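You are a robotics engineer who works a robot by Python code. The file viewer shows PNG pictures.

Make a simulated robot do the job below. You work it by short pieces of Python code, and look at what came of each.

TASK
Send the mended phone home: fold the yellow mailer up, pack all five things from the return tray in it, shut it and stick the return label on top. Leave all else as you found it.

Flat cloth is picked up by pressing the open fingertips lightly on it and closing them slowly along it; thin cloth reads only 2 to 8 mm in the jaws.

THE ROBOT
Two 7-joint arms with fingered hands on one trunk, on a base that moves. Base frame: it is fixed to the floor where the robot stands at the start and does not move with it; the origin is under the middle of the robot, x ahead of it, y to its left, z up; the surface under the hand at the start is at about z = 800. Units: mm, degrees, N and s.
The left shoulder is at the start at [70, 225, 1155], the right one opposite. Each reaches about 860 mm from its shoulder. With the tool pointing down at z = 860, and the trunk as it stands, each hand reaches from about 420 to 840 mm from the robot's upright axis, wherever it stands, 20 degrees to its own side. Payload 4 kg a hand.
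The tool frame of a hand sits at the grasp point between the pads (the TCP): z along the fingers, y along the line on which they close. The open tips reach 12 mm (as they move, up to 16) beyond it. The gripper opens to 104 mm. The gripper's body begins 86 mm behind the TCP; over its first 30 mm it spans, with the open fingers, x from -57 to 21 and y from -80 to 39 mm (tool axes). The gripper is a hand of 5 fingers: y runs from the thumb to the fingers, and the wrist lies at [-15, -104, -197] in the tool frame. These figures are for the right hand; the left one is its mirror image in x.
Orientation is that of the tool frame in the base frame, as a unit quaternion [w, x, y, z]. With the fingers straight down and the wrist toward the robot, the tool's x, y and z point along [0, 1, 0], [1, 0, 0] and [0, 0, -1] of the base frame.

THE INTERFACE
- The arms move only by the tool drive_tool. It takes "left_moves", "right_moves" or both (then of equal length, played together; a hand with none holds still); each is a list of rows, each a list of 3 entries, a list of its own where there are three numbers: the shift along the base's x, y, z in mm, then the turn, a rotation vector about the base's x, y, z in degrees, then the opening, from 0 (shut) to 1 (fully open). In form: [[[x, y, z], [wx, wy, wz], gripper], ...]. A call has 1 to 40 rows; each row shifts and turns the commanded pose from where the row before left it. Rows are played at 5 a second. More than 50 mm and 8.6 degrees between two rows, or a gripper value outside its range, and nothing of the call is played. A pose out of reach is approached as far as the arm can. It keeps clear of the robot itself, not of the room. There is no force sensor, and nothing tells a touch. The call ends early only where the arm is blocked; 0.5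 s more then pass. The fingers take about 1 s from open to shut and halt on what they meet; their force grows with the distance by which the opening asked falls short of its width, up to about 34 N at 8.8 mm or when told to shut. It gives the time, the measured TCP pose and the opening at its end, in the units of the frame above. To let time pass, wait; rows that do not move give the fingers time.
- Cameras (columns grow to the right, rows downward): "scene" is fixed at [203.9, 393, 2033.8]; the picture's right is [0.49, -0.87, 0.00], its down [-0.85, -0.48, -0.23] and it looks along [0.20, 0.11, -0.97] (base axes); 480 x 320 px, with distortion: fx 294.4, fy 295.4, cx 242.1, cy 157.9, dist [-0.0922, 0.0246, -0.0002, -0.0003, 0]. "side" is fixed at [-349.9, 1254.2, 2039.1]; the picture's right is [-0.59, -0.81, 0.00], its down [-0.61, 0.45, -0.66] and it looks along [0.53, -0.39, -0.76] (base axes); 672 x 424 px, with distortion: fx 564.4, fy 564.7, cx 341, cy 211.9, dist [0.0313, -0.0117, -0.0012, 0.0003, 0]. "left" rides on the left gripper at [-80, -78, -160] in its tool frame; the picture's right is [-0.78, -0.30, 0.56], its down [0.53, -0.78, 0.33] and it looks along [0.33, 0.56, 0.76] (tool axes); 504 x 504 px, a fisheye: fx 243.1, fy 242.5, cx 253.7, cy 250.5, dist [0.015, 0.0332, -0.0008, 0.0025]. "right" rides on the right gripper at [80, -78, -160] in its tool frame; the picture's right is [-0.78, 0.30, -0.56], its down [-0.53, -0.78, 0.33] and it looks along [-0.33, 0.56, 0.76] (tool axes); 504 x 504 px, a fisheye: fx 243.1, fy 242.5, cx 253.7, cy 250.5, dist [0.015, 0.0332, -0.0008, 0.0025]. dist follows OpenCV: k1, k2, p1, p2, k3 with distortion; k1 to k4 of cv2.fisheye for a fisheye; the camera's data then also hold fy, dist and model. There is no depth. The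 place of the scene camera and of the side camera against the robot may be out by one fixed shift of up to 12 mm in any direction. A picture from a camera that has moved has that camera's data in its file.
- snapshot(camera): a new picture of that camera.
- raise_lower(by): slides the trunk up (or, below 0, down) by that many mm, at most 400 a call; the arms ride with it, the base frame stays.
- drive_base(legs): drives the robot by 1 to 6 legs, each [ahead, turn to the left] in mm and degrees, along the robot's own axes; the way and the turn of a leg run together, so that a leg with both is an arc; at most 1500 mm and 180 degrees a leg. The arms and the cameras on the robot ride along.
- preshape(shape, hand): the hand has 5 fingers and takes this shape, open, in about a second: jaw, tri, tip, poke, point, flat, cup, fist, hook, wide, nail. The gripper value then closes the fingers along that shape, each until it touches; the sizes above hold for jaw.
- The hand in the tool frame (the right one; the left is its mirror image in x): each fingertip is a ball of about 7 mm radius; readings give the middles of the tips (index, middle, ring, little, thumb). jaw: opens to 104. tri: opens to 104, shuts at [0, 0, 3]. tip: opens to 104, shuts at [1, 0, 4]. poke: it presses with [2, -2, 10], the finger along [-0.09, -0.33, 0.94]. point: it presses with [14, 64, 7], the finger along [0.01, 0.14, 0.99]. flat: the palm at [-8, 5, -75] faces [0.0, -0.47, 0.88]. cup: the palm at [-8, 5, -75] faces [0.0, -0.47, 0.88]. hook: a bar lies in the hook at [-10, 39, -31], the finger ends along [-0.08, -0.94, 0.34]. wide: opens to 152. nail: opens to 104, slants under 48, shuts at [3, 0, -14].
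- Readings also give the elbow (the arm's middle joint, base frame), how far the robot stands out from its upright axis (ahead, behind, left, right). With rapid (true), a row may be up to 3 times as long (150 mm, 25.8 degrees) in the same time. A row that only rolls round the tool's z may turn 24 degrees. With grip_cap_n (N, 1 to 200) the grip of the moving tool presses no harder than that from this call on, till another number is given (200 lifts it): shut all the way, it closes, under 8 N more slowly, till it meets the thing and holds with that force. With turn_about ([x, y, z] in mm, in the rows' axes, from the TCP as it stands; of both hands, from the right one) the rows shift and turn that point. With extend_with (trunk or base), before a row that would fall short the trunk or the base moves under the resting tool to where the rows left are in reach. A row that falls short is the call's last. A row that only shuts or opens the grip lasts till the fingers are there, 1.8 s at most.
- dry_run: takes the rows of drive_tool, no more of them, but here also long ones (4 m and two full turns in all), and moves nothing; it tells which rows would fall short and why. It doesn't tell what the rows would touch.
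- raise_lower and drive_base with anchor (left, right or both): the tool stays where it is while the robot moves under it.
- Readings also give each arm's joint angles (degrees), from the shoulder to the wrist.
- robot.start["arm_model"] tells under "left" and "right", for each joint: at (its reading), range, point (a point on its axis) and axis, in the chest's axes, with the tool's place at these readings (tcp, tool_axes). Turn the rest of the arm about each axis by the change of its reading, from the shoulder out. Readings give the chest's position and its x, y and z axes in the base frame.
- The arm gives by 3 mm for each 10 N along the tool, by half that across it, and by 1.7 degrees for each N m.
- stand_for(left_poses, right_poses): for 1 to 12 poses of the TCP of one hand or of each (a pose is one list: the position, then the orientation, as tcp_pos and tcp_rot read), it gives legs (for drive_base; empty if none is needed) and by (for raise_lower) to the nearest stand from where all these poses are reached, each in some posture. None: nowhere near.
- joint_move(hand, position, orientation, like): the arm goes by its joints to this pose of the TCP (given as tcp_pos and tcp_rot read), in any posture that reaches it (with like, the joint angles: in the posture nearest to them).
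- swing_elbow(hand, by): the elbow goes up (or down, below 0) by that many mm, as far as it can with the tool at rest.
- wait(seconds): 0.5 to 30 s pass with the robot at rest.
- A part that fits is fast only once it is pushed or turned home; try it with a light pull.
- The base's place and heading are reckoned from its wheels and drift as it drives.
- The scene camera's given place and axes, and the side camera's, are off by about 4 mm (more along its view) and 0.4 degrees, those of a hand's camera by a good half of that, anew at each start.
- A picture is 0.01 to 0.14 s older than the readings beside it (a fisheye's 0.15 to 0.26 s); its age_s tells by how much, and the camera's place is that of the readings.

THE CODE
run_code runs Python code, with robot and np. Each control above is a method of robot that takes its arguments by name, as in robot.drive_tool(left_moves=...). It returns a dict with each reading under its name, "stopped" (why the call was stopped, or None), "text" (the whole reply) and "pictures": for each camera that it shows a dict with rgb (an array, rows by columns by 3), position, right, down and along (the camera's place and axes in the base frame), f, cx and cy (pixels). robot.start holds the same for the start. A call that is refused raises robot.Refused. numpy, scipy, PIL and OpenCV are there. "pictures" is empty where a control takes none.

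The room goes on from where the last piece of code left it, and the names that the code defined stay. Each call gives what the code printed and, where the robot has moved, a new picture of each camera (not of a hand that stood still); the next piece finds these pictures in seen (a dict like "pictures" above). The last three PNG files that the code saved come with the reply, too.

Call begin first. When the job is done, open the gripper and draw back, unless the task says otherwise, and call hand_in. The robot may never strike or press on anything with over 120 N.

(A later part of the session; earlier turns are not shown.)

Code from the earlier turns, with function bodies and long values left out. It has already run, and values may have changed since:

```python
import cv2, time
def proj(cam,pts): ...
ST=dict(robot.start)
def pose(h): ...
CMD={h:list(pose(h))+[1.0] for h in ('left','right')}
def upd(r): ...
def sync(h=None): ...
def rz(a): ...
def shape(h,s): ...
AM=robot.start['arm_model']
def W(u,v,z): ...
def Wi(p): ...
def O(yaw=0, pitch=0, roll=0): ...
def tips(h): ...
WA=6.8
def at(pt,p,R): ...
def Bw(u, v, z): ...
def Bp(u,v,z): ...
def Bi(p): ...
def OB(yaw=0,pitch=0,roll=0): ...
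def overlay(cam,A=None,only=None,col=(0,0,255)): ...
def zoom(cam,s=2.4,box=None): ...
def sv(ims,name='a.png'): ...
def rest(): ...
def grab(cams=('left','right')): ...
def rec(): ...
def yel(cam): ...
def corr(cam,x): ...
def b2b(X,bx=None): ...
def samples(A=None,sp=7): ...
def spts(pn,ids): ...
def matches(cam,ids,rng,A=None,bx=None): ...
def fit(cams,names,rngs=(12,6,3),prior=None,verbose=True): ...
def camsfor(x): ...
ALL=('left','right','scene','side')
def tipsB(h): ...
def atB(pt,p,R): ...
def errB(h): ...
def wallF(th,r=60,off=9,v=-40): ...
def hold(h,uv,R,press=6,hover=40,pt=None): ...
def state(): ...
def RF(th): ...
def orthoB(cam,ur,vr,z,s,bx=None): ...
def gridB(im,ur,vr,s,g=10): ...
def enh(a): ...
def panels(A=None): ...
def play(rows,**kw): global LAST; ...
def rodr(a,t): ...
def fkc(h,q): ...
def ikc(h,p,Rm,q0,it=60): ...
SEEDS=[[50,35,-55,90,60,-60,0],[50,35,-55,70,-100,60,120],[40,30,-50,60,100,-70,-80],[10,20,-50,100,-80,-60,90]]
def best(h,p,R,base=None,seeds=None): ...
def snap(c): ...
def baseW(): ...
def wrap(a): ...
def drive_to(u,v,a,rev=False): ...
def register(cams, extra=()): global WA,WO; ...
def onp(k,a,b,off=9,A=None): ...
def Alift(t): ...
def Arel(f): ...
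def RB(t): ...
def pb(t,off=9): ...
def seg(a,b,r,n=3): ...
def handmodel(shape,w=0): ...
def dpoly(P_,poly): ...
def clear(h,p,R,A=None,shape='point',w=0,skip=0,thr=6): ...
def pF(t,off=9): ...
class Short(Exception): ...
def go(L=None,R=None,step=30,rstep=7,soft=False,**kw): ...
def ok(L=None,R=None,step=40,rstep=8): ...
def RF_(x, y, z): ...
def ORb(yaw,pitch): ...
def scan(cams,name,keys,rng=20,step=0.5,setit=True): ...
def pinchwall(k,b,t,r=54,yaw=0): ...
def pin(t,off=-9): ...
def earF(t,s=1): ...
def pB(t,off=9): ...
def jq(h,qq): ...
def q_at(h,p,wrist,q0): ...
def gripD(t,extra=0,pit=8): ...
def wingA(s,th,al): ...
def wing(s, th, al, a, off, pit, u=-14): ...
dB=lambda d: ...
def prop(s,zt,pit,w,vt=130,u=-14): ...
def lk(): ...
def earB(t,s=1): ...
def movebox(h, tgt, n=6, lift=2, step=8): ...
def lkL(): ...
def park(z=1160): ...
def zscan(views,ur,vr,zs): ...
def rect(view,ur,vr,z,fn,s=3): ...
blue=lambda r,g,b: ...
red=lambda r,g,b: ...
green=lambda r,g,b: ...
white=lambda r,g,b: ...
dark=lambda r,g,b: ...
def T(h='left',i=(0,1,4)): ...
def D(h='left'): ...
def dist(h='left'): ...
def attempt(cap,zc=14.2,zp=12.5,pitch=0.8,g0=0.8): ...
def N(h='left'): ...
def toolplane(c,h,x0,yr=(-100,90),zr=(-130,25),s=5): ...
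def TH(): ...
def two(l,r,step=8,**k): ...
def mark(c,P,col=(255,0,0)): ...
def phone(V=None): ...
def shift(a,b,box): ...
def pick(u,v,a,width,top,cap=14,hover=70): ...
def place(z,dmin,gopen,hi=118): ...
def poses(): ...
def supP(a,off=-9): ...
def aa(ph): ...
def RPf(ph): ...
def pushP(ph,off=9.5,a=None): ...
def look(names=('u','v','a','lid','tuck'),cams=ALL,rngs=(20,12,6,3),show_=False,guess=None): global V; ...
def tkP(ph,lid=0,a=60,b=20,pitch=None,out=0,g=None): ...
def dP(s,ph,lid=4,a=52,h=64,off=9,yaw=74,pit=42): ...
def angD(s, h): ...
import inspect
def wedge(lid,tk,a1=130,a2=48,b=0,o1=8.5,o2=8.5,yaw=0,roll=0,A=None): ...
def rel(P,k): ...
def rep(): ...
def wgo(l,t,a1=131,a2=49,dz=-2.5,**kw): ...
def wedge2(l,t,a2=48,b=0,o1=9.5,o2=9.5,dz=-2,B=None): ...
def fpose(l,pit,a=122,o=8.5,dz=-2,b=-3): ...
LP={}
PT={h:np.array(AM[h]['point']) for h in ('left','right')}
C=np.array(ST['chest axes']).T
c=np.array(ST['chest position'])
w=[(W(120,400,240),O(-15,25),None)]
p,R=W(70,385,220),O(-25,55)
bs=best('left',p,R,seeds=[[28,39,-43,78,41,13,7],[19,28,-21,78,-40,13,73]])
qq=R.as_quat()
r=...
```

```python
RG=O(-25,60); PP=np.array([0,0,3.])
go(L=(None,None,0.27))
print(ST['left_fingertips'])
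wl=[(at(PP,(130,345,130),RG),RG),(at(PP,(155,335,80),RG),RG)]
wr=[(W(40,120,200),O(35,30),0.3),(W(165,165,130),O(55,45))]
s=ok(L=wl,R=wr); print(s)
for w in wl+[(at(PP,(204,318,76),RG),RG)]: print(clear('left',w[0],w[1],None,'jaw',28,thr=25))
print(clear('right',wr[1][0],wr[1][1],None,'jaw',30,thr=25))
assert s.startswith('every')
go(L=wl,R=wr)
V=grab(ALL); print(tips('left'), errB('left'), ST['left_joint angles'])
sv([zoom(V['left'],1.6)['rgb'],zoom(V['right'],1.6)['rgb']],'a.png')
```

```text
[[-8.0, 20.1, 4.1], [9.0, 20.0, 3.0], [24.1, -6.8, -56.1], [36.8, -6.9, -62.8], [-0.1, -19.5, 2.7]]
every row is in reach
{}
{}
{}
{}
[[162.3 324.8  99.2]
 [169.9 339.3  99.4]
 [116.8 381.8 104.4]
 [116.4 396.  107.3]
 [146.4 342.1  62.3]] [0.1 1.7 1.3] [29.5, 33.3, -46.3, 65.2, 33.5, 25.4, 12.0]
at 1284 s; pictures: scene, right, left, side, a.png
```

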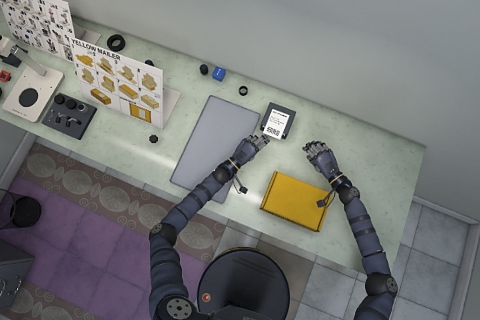

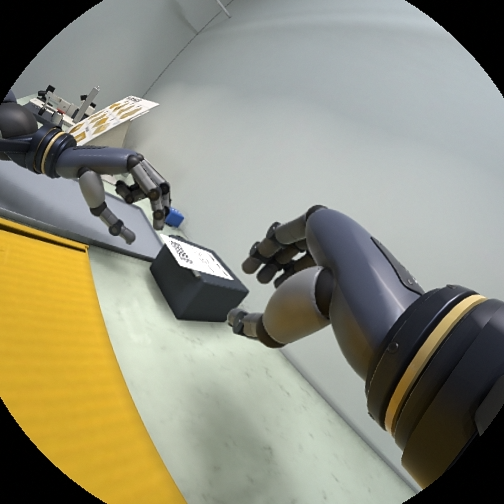

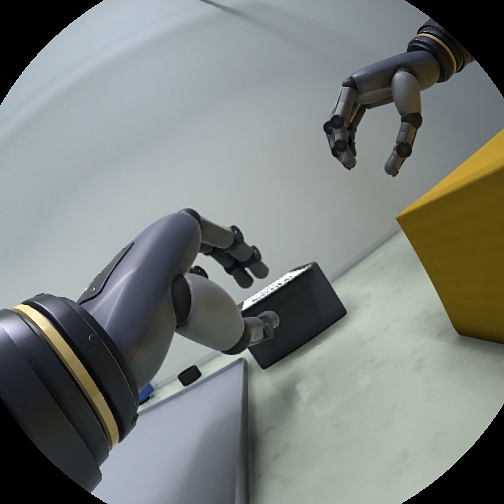

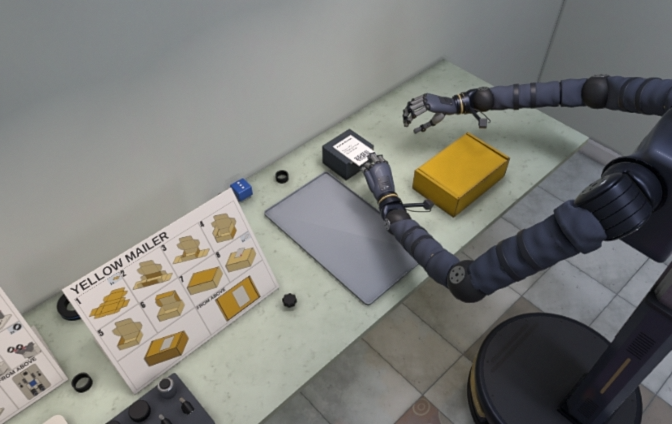

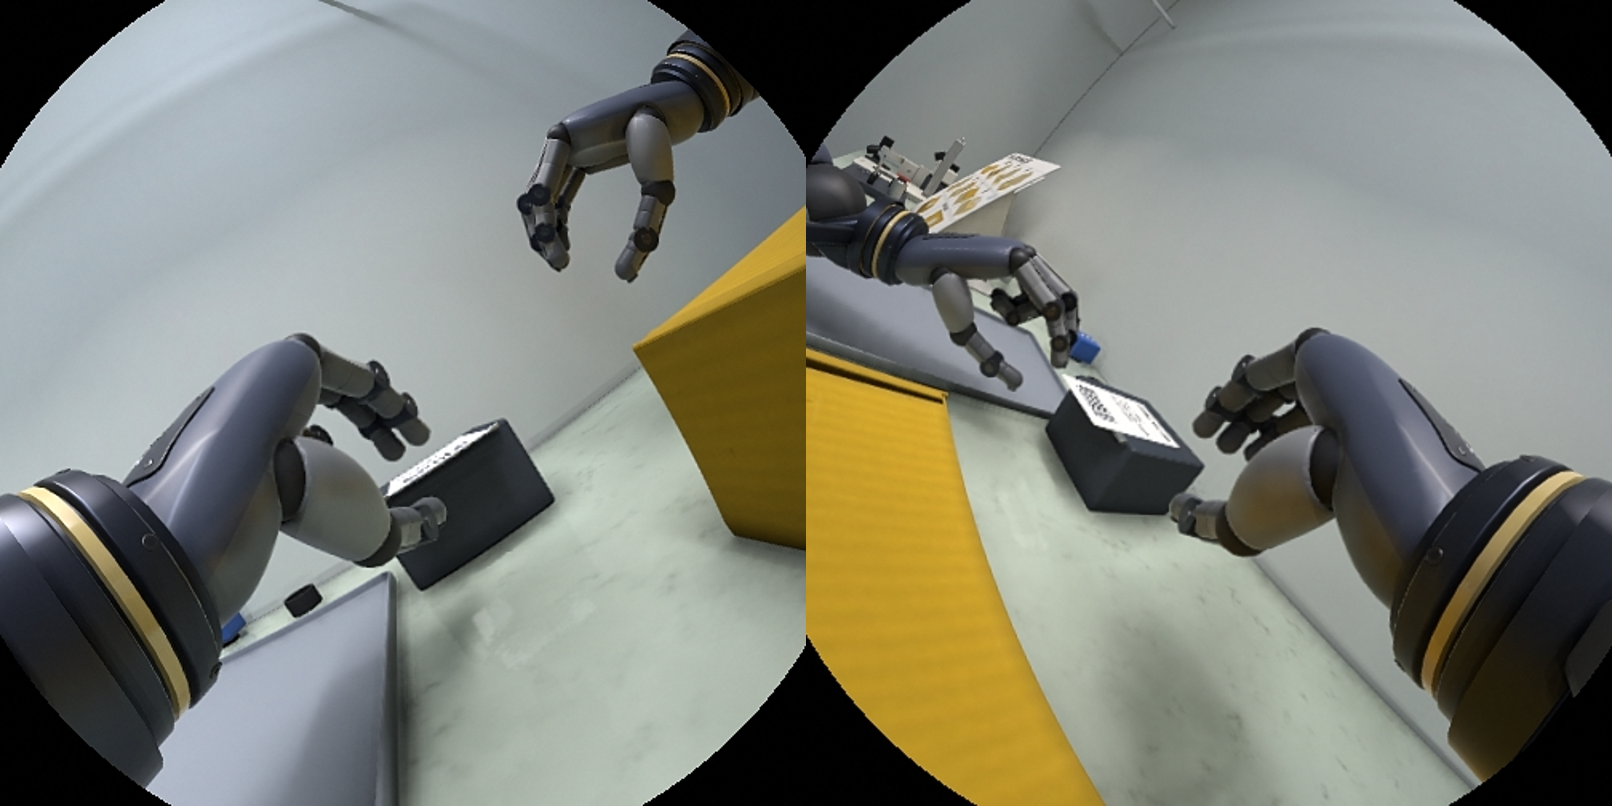

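```python
LQ=np.array([LP[k] for k in ('lab_nearL','lab_farL','lab_farR','lab_nearR')])
def drawq(cam,Q,col=(255,0,0)):
    im=np.ascontiguousarray(cam['rgb'].copy())
    q=np.concatenate([np.linspace(Q[i],Q[(i+1)%4],8) for i in range(4)])
    uv=proj(cam,np.array([W(*x) for x in q])); cv2.polylines(im,[(uv*16).astype(np.int32)],True,col,1,cv2.LINE_AA,4); return im
sv([drawq(zoom(V['left'],5,(200,220,360,380)),LQ),drawq(zoom(V['right'],5,(100,170,260,330)),LQ)],'a.png')
RG=O(-25,65)
wl=[(at(PP,(175,325,75.5),RG),RG),(at(PP,(203.5,317.5,75.5),RG),RG)]
s=ok(L=wl); print(s); assert s.startswith('every')
go(L=wl,step=10,rstep=3)
V=grab(ALL); print(tips('left'), errB('left'), ST['left_joint angles'])
sv([drawq(zoom(V['left'],5,(200,200,360,360)),LQ),drawq(zoom(V['right'],5,(100,170,260,330)),LQ)],'b.png')
```

```text
every row is in reach
[[207.7 308.3  95. ]
 [215.4 322.8  95.3]
 [162.2 365.5  94.3]
 [161.6 379.8  96.5]
 [195.1 324.3  56.3]] [-1.4  2.   0.6] [39.2, 22.9, -51.5, 42.6, 29.1, 38.7, 17.9]
at 1286 s; pictures: scene, left, side, a.png, b.png
```

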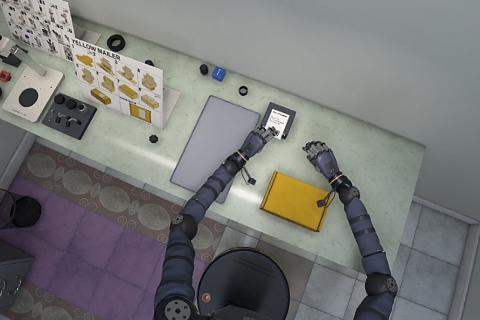

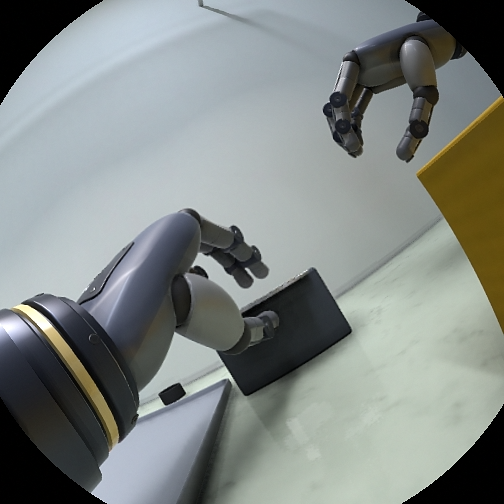

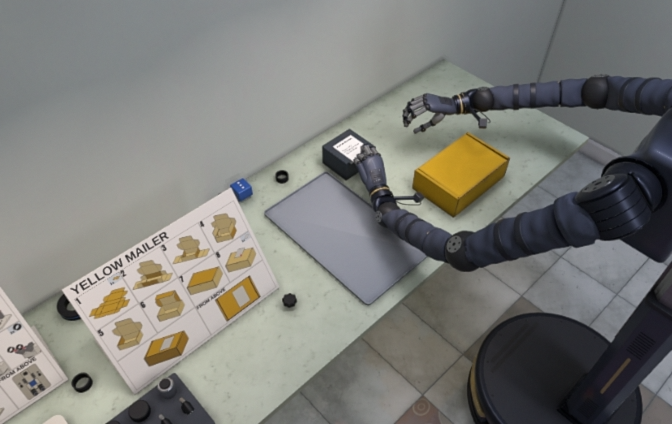

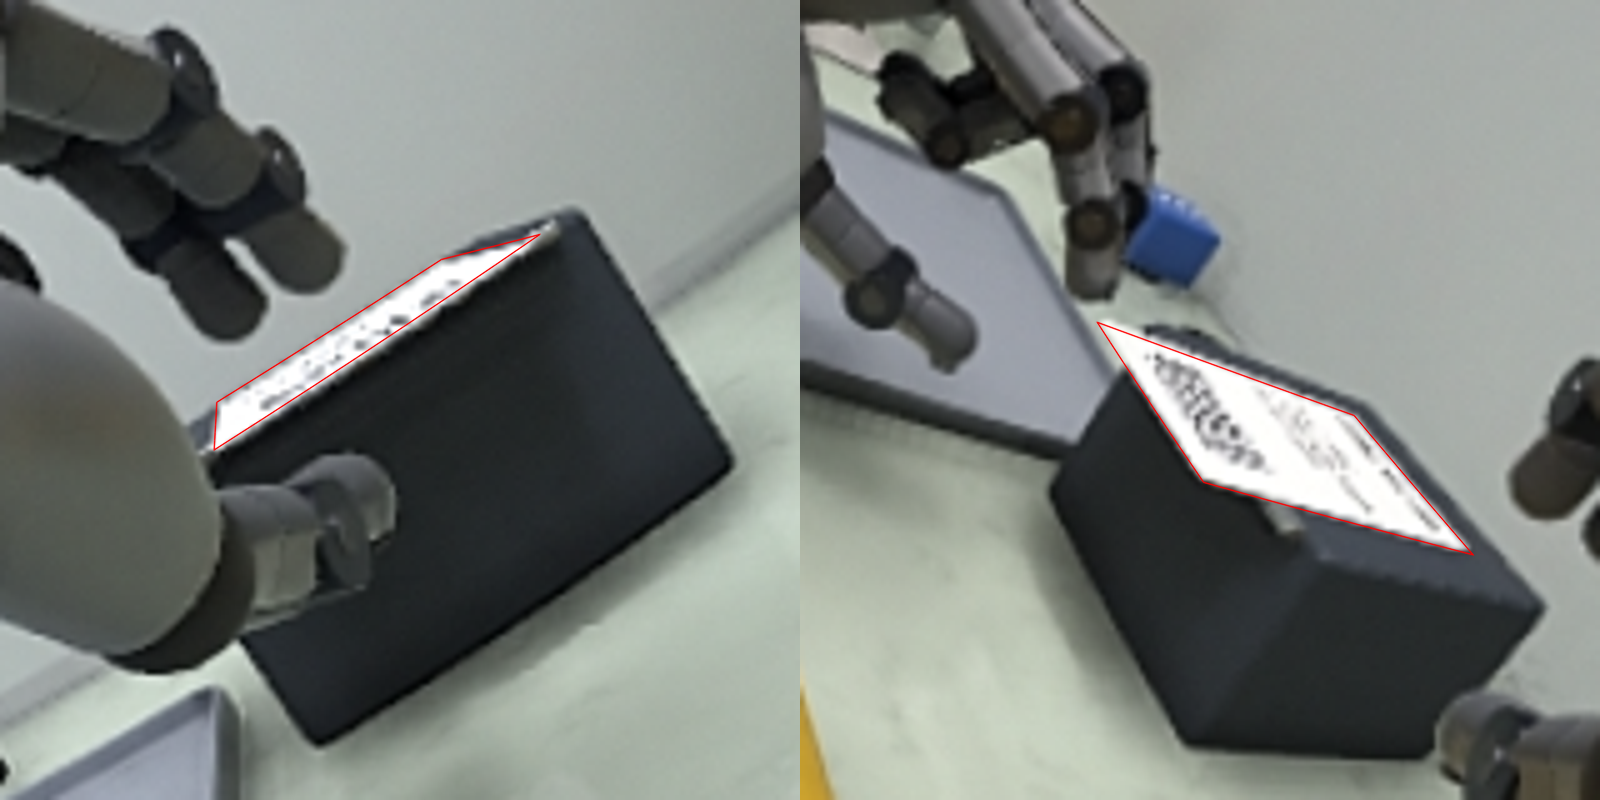

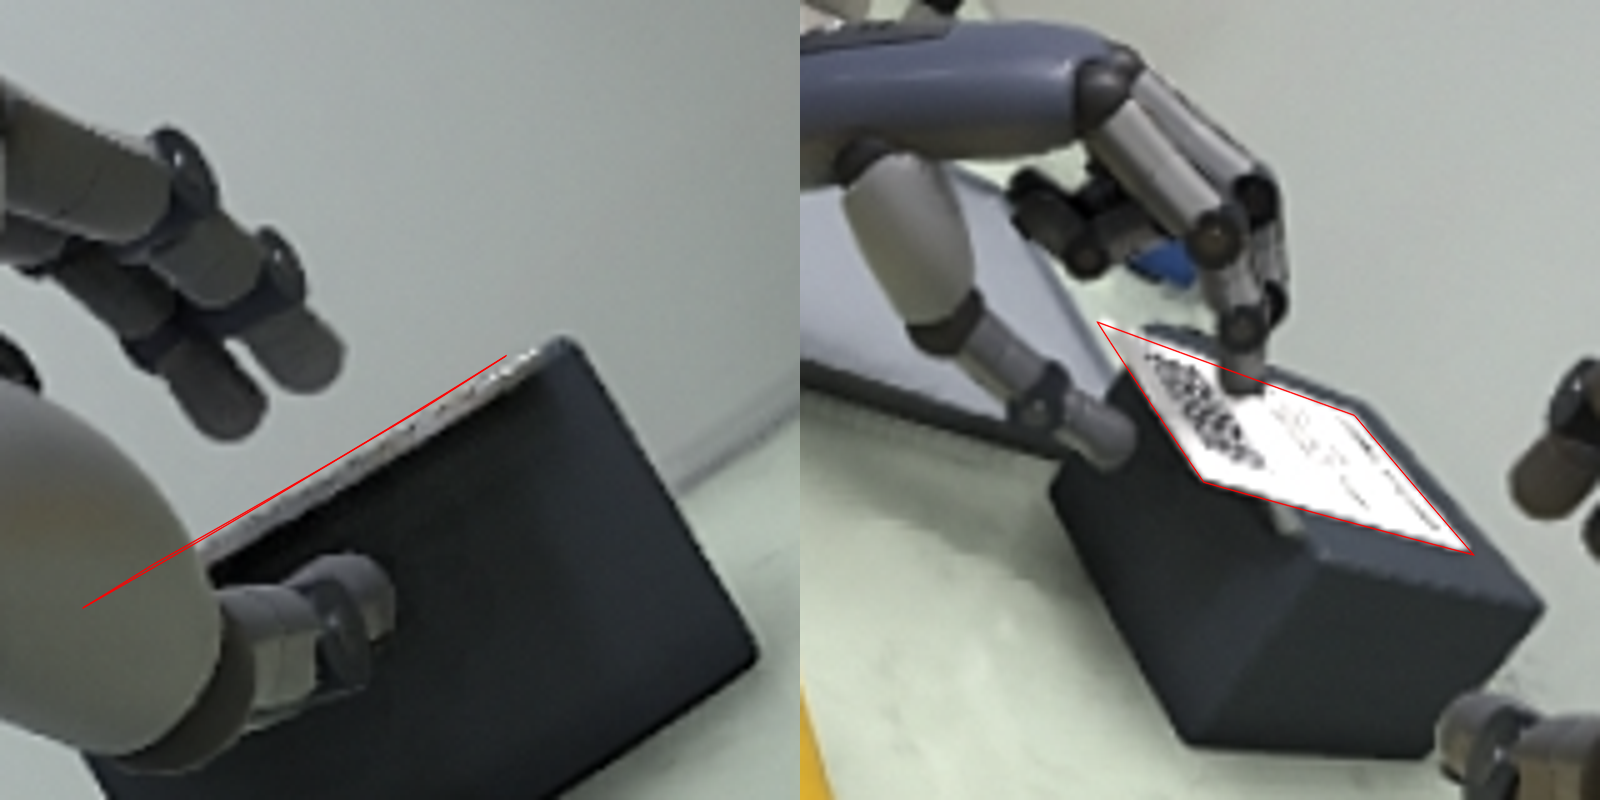

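```python
go(L=(at(PP,(205,316,74),RG),RG),step=3)
go(L=(None,None,0.12),grip_cap_n=10)
go(L=(None,None,0.0),grip_cap_n=10)
upd(robot.wait(seconds=0.6))
V=grab(ALL); print(tips('left'), errB('left'), ST['left_width'], ST['left_fingertips'])
sv([drawq(zoom(V['left'],5,(200,200,360,360)),LQ),drawq(zoom(V['right'],5,(100,170,260,330)),LQ)],'b.png')
```

```text
[[203.9 309.4  80.2]
 [212.7 324.8  80.1]
 [158.3 368.4  99.3]
 [158.1 381.3 102.2]
 [201.1 320.4  69.7]] [0.2 2.4 1.6] 0.0 [[-8.7, 5.3, 3.5], [9.0, 5.7, 4.8], [25.3, -5.4, -64.7], [36.9, -5.2, -71.1], [0.0, -7.3, 1.4]]
at 1291 s; pictures: scene, left, side, b.png
```

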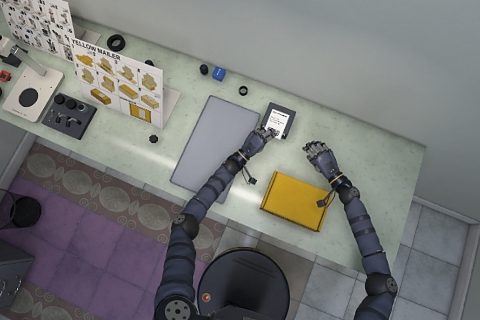

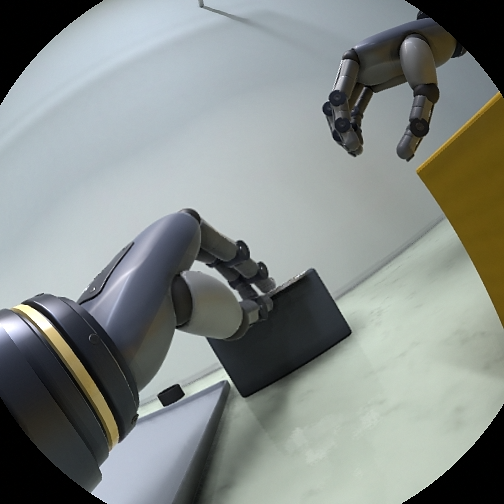

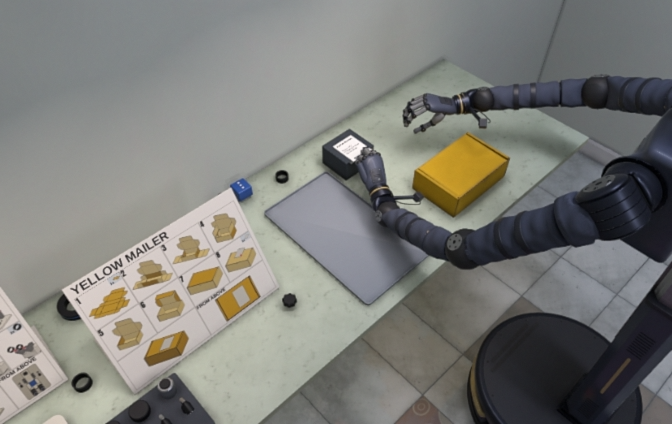

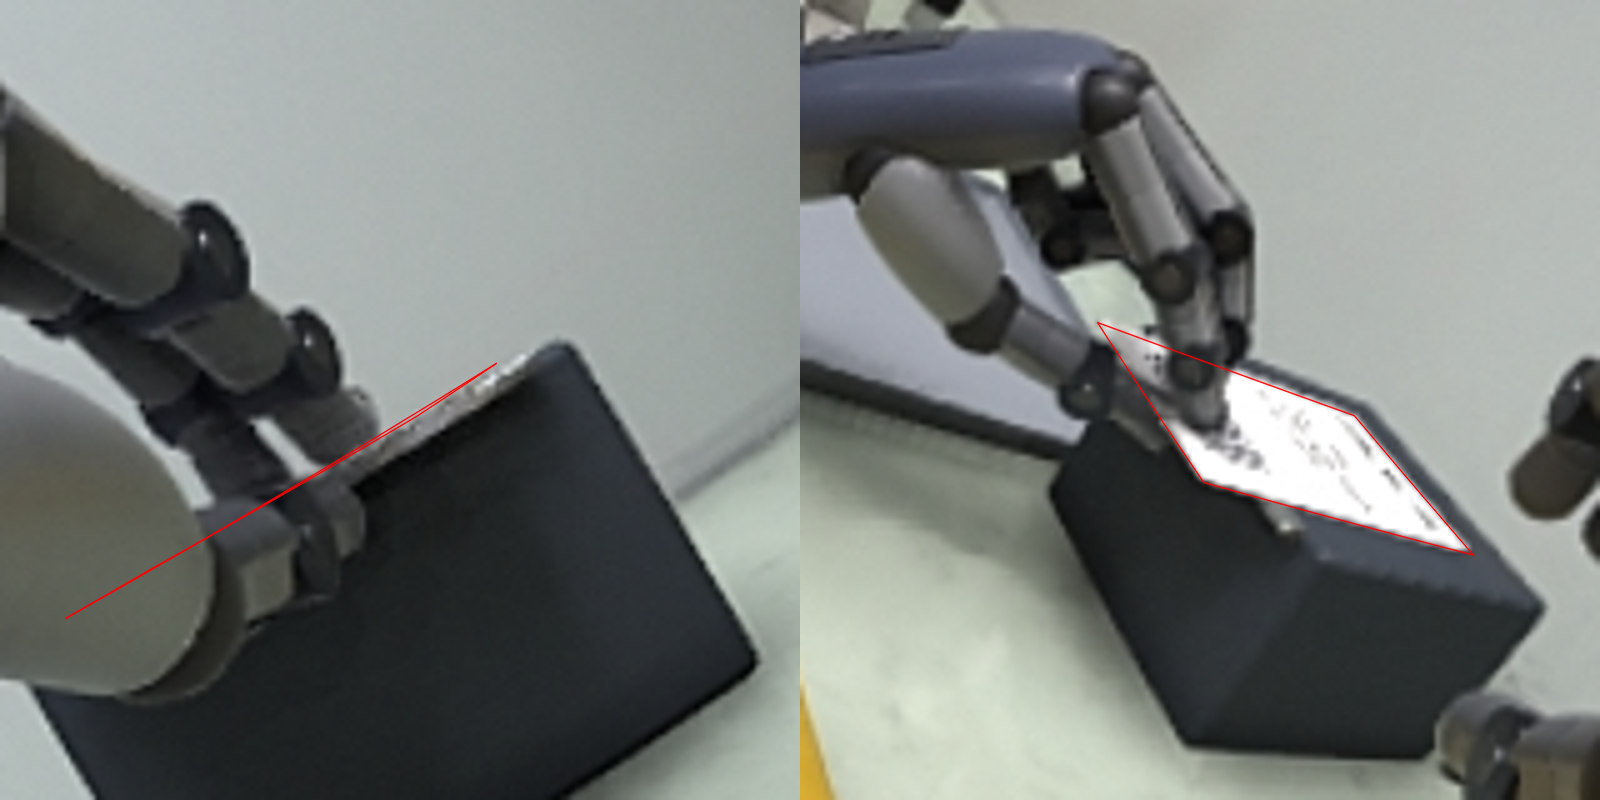

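```python
def mv(h,d,step=3,**kw):
    return go(**{('L' if h=='left' else 'R'):(CMD[h][0]+rz(WA).apply(np.array(d,float)),)},step=step,**kw)
DQ=np.array([LP[k] for k in ('top_nearL','top_farL','top_farR','top_nearR')])
ims=[]
for d in ((-4,0,0.5),(-6,0,1),(-10,0,2)):
    mv('left',d,step=2)
    V=grab(['right']); z=zoom(V['right'],3.5,(100,170,260,330)); z['rgb']=drawq(z,DQ,(0,255,0)); ims.append(drawq(z,LQ))
    print(np.round(tips('left')[[0,1,4]],1).tolist(), errB('left'))
    if errB('left')[0]>4: break
sv(ims,'b.png')
```

```text
[[203.4, 308.9, 80.8], [209.5, 324.2, 81.8], [200.6, 319.8, 70.3]] [3.6 1.9 1.7]
[[195.8, 308.8, 79.8], [202.4, 324.1, 81.7], [193.4, 319.8, 70.2]] [2.4 1.8 0.6]
[[184.4, 308.8, 82.3], [190.3, 325.7, 81.3], [182.1, 320.0, 75.3]] [0.6 1.9 1.3]
at 1296 s; pictures: scene, left, side, b.png
```

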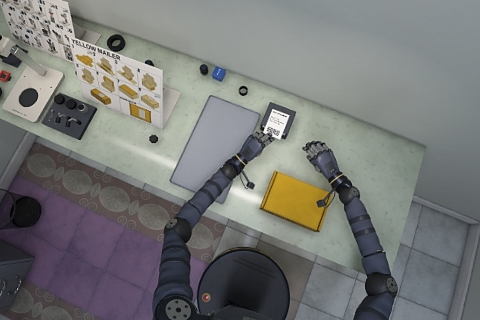

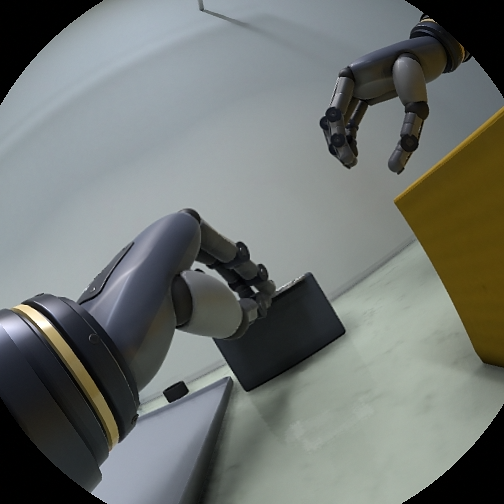

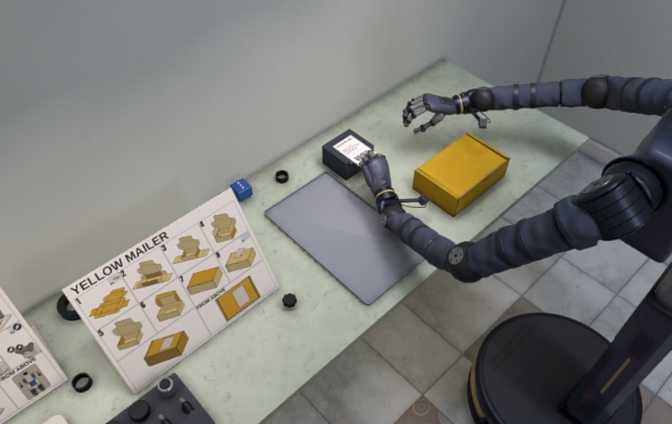

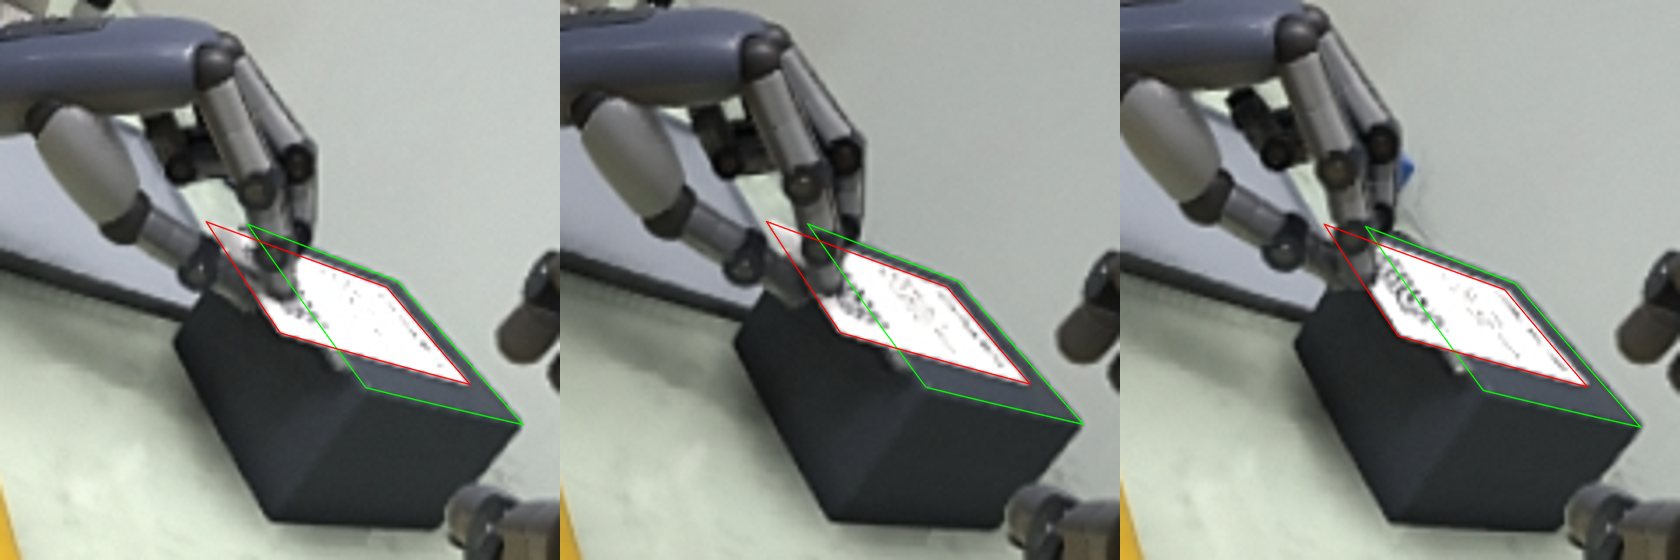

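```python
mv('left',(-8,0,-3.5))
go(L=(None,None,0.27),grip_cap_n=200)
go(L=(at(PP,(207,316,74),RG),RG),step=6)
print(np.round(tips('left')[[0,1,4]],1).tolist(), errB('left'))
go(L=(None,None,0.12))
go(L=(None,None,0.0),grip_cap_n=25)
print(np.round(tips('left')[[0,1,4]],1).tolist(), errB('left'))
ims=[];ims2=[]
for d in ((0,0,3),(0,0,4),(0,0,5)):
    mv('left',d,step=2)
    V=grab(['right','left']); z=zoom(V['right'],3.5,(100,170,260,330)); z['rgb']=drawq(z,DQ,(0,255,0)); ims.append(drawq(z,LQ))
    ims2.append(drawq(zoom(V['left'],3.5,(200,220,360,380)),DQ,(0,255,0)))
    print(np.round(tips('left')[[0,1,4]],1).tolist(), errB('left'))
    if errB('left')[2]<-4: break
sv(ims,'a.png'); sv(ims2,'b.png')
```

```text
[[211.4, 306.4, 93.0], [218.7, 322.9, 93.5], [196.9, 322.5, 55.0]] [-1.2  2.7  0.9]
[[206.2, 310.4, 78.4], [213.9, 326.9, 80.7], [202.9, 321.8, 68.9]] [-0.   3.7  0.4]
[[204.1, 307.2, 82.8], [212.3, 328.9, 84.5], [201.9, 319.6, 73.7]] [-1.   1.5  2.3]
[[204.0, 308.6, 85.3], [211.7, 324.0, 89.3], [203.4, 320.1, 77.3]] [-0.3  1.5  2. ]
[[204.5, 310.7, 89.6], [212.4, 325.9, 92.5], [204.1, 321.7, 82.7]] [0.3 3.6 1.3]
at 1306 s; pictures: scene, left, side, a.png, b.png
```

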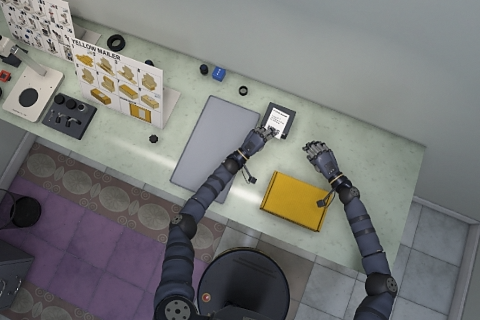

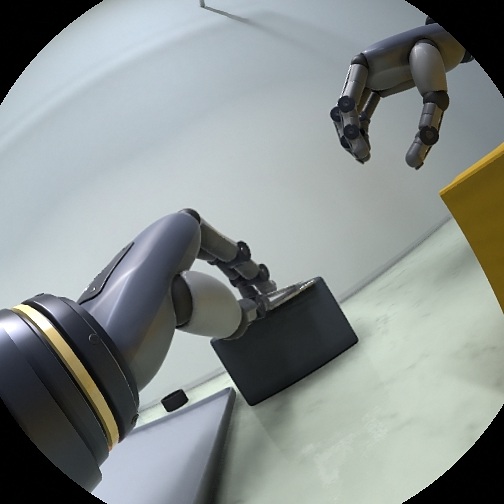

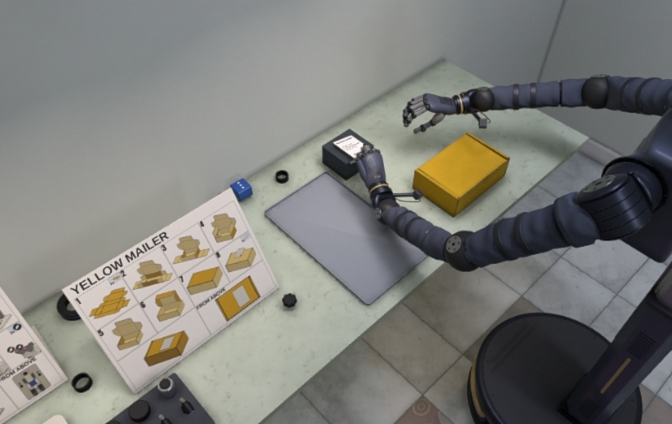

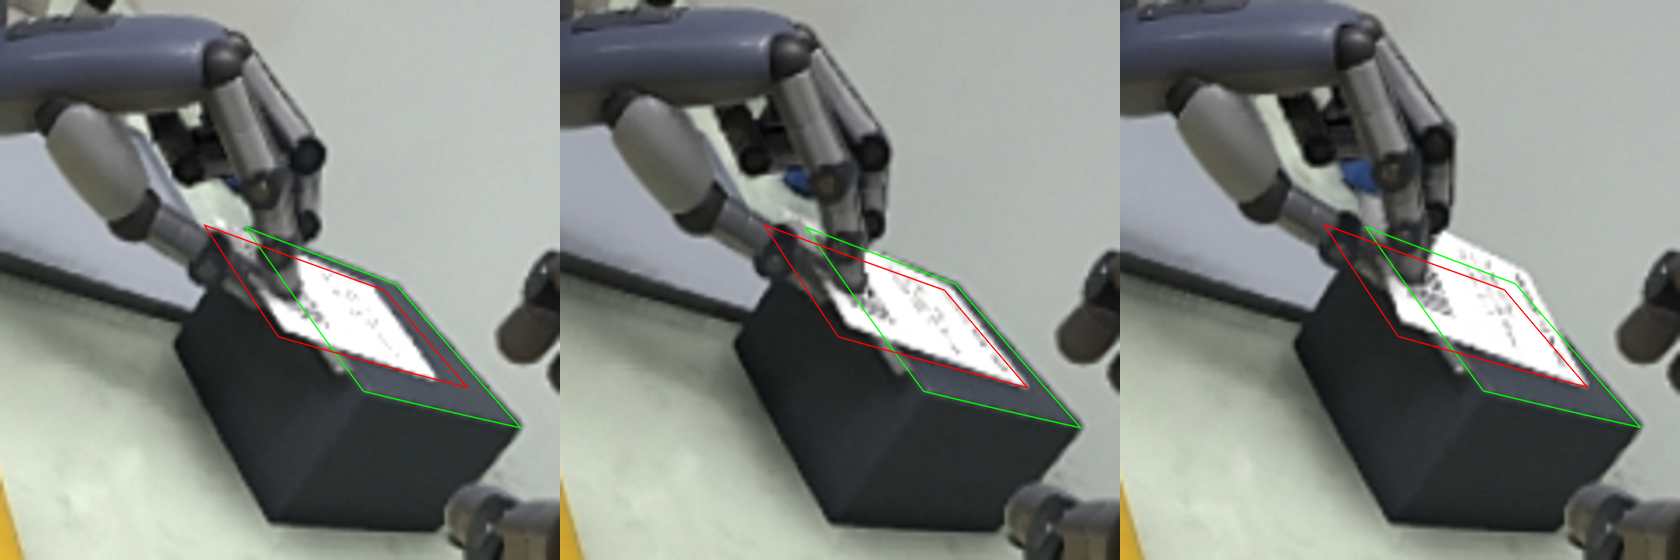

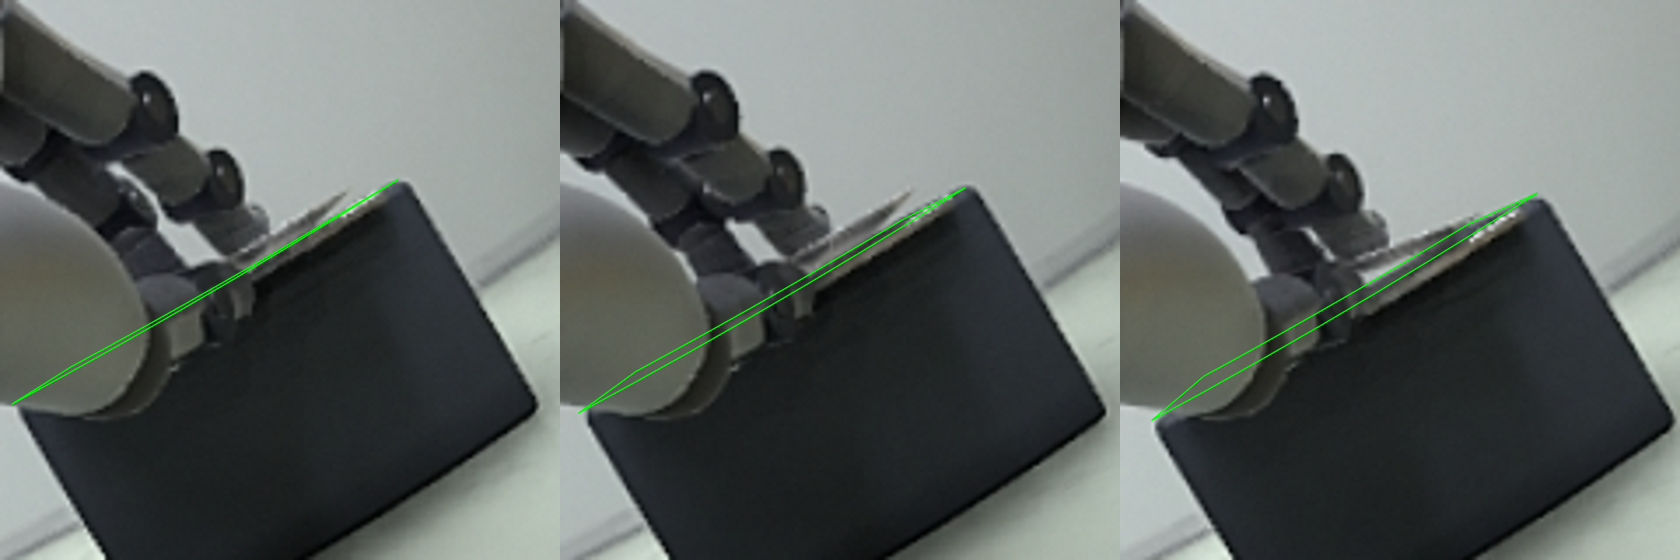

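```python
ims=[]
V=grab(['right','left','scene']); ims.append(drawq(zoom(V['right'],3.5,(100,170,260,330)),LQ)); print(ST['left_fingertips'])
s0=zoom(V['scene'],7,(240,85,320,165))['rgb']
go(L=(None,None,0.0),grip_cap_n=8)
upd(robot.wait(seconds=0.5))
V=grab(['right','left','scene']); ims.append(drawq(zoom(V['right'],3.5,(100,170,260,330)),LQ)); print(ST['left_fingertips'])
s1=zoom(V['scene'],7,(240,85,320,165))['rgb']
upd(robot.wait(seconds=1))
V=grab(['right','left','scene']); ims.append(drawq(zoom(V['right'],3.5,(100,170,260,330)),LQ)); print(ST['left_fingertips'])
s2=zoom(V['scene'],7,(240,85,320,165))['rgb']
sv(ims,'a.png'); sv([s0,s1,s2],'b.png')
```

```text
[[-9.2, 2.6, 3.2], [7.9, 5.5, 2.6], [24.5, -3.9, -66.3], [37.4, -4.9, -71.1], [0.5, -5.8, 1.5]]
[[-8.8, 3.2, 3.6], [9.4, 7.4, 3.5], [24.5, -3.9, -66.3], [37.4, -4.9, -71.1], [0.1, -7.0, 2.7]]
[[-8.1, 3.6, 2.8], [8.7, 6.6, 3.0], [24.5, -3.9, -66.3], [37.4, -4.9, -71.1], [0.1, -7.0, 2.7]]
at 1309 s; pictures: scene, side, a.png, b.png
```

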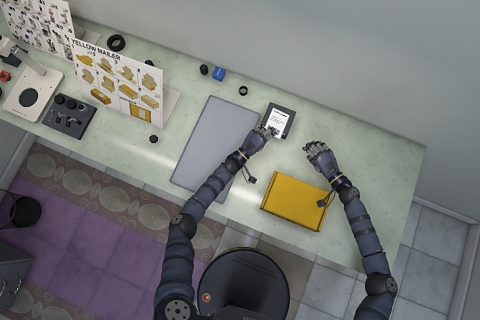

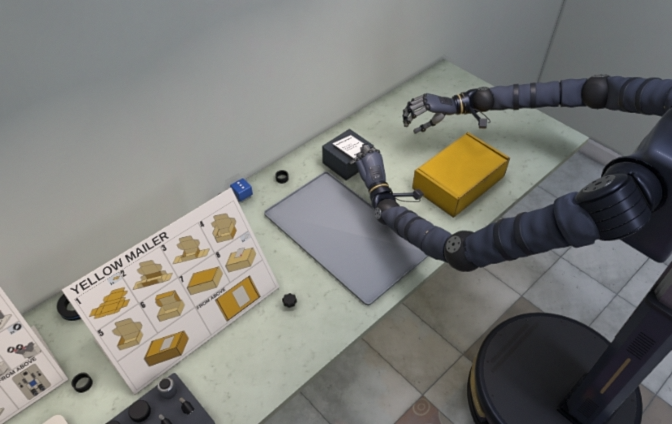

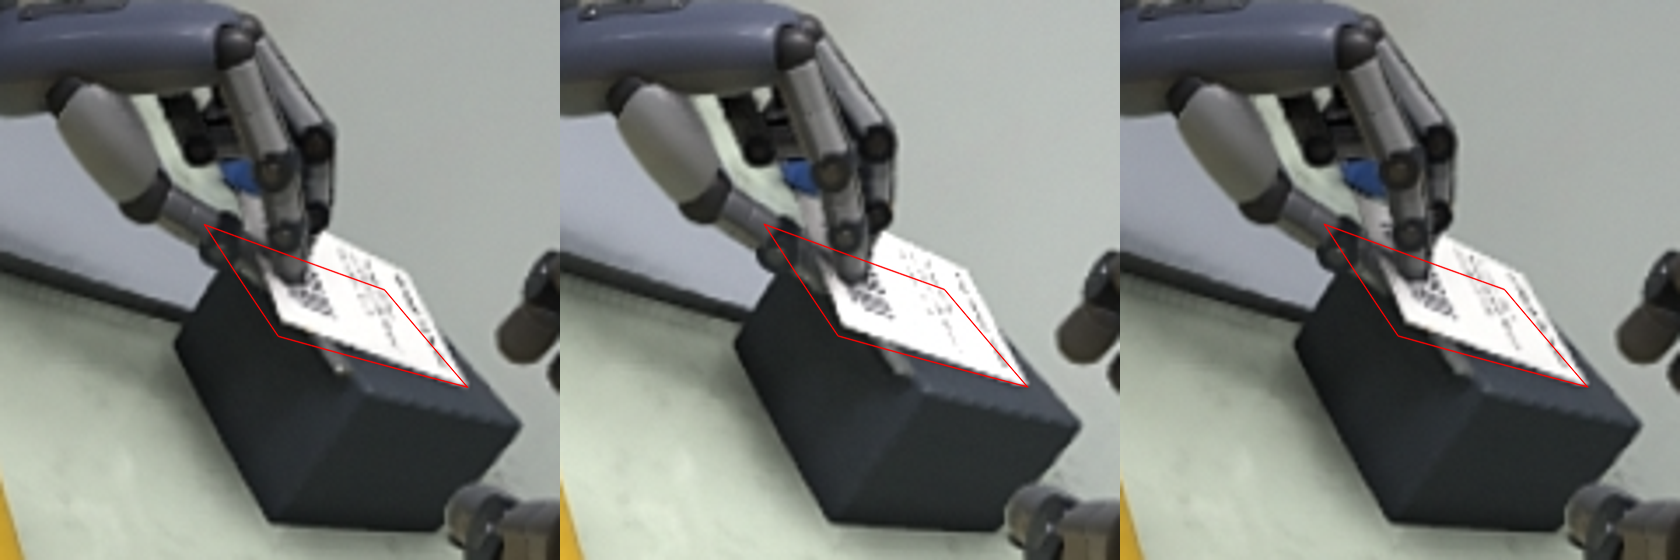

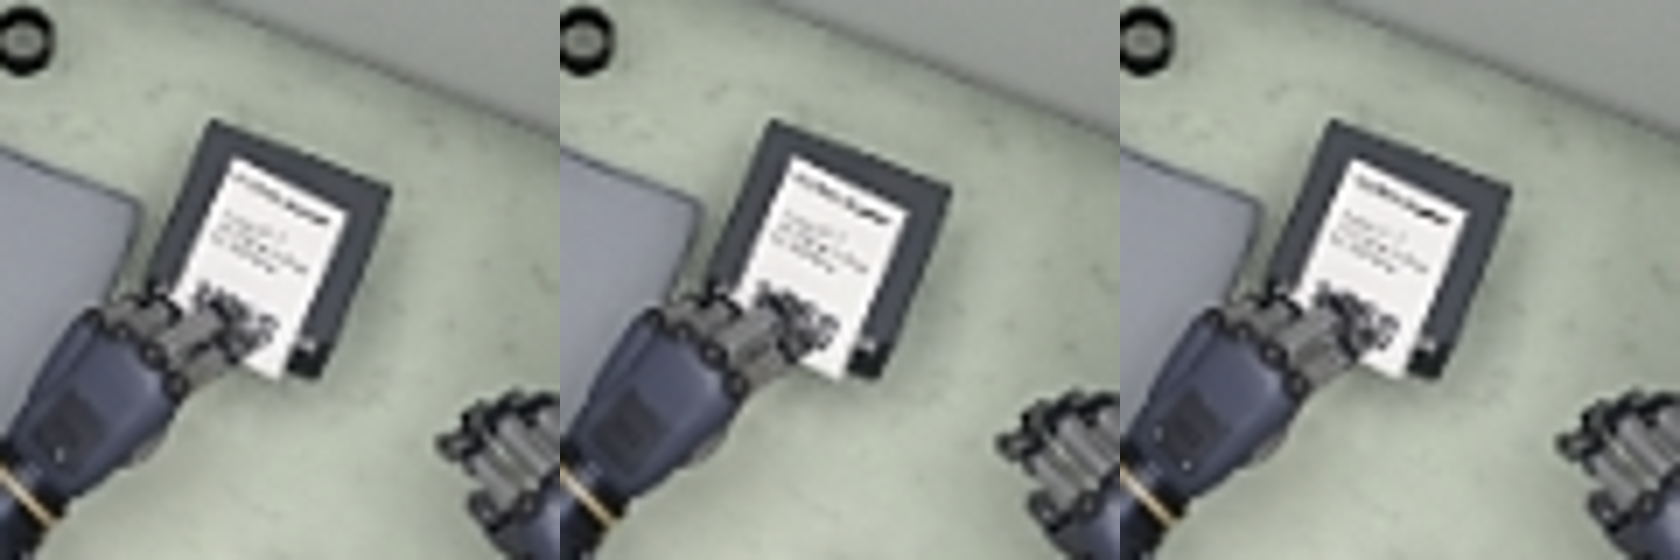

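```python
ims=[];ims2=[]
for d in ((0,0,10),(0,0,14),(0,0,16)):
    mv('left',d,step=4)
    V=grab(ALL); ims.append(drawq(zoom(V['right'],3.5,(100,150,260,310)),LQ)); ims2.append(zoom(V['left'],3.5,(200,220,360,380))['rgb'])
    print(np.round(tips('left')[[0,1,4]],1).tolist(), errB('left'))
sv(ims,'a.png'); sv(ims2,'b.png')
```

```text
[[204.2, 310.5, 99.6], [212.6, 325.0, 102.3], [202.7, 319.8, 90.9]] [-0.6  2.4  0.3]
[[206.1, 309.7, 114.8], [213.2, 325.0, 117.0], [203.6, 319.8, 106.5]] [0.  2.4 1. ]
[[205.2, 310.9, 130.0], [213.3, 325.2, 132.7], [203.6, 320.0, 122.2]] [0.  2.6 0.7]
at 1314 s; pictures: scene, left, side, a.png, b.png
```

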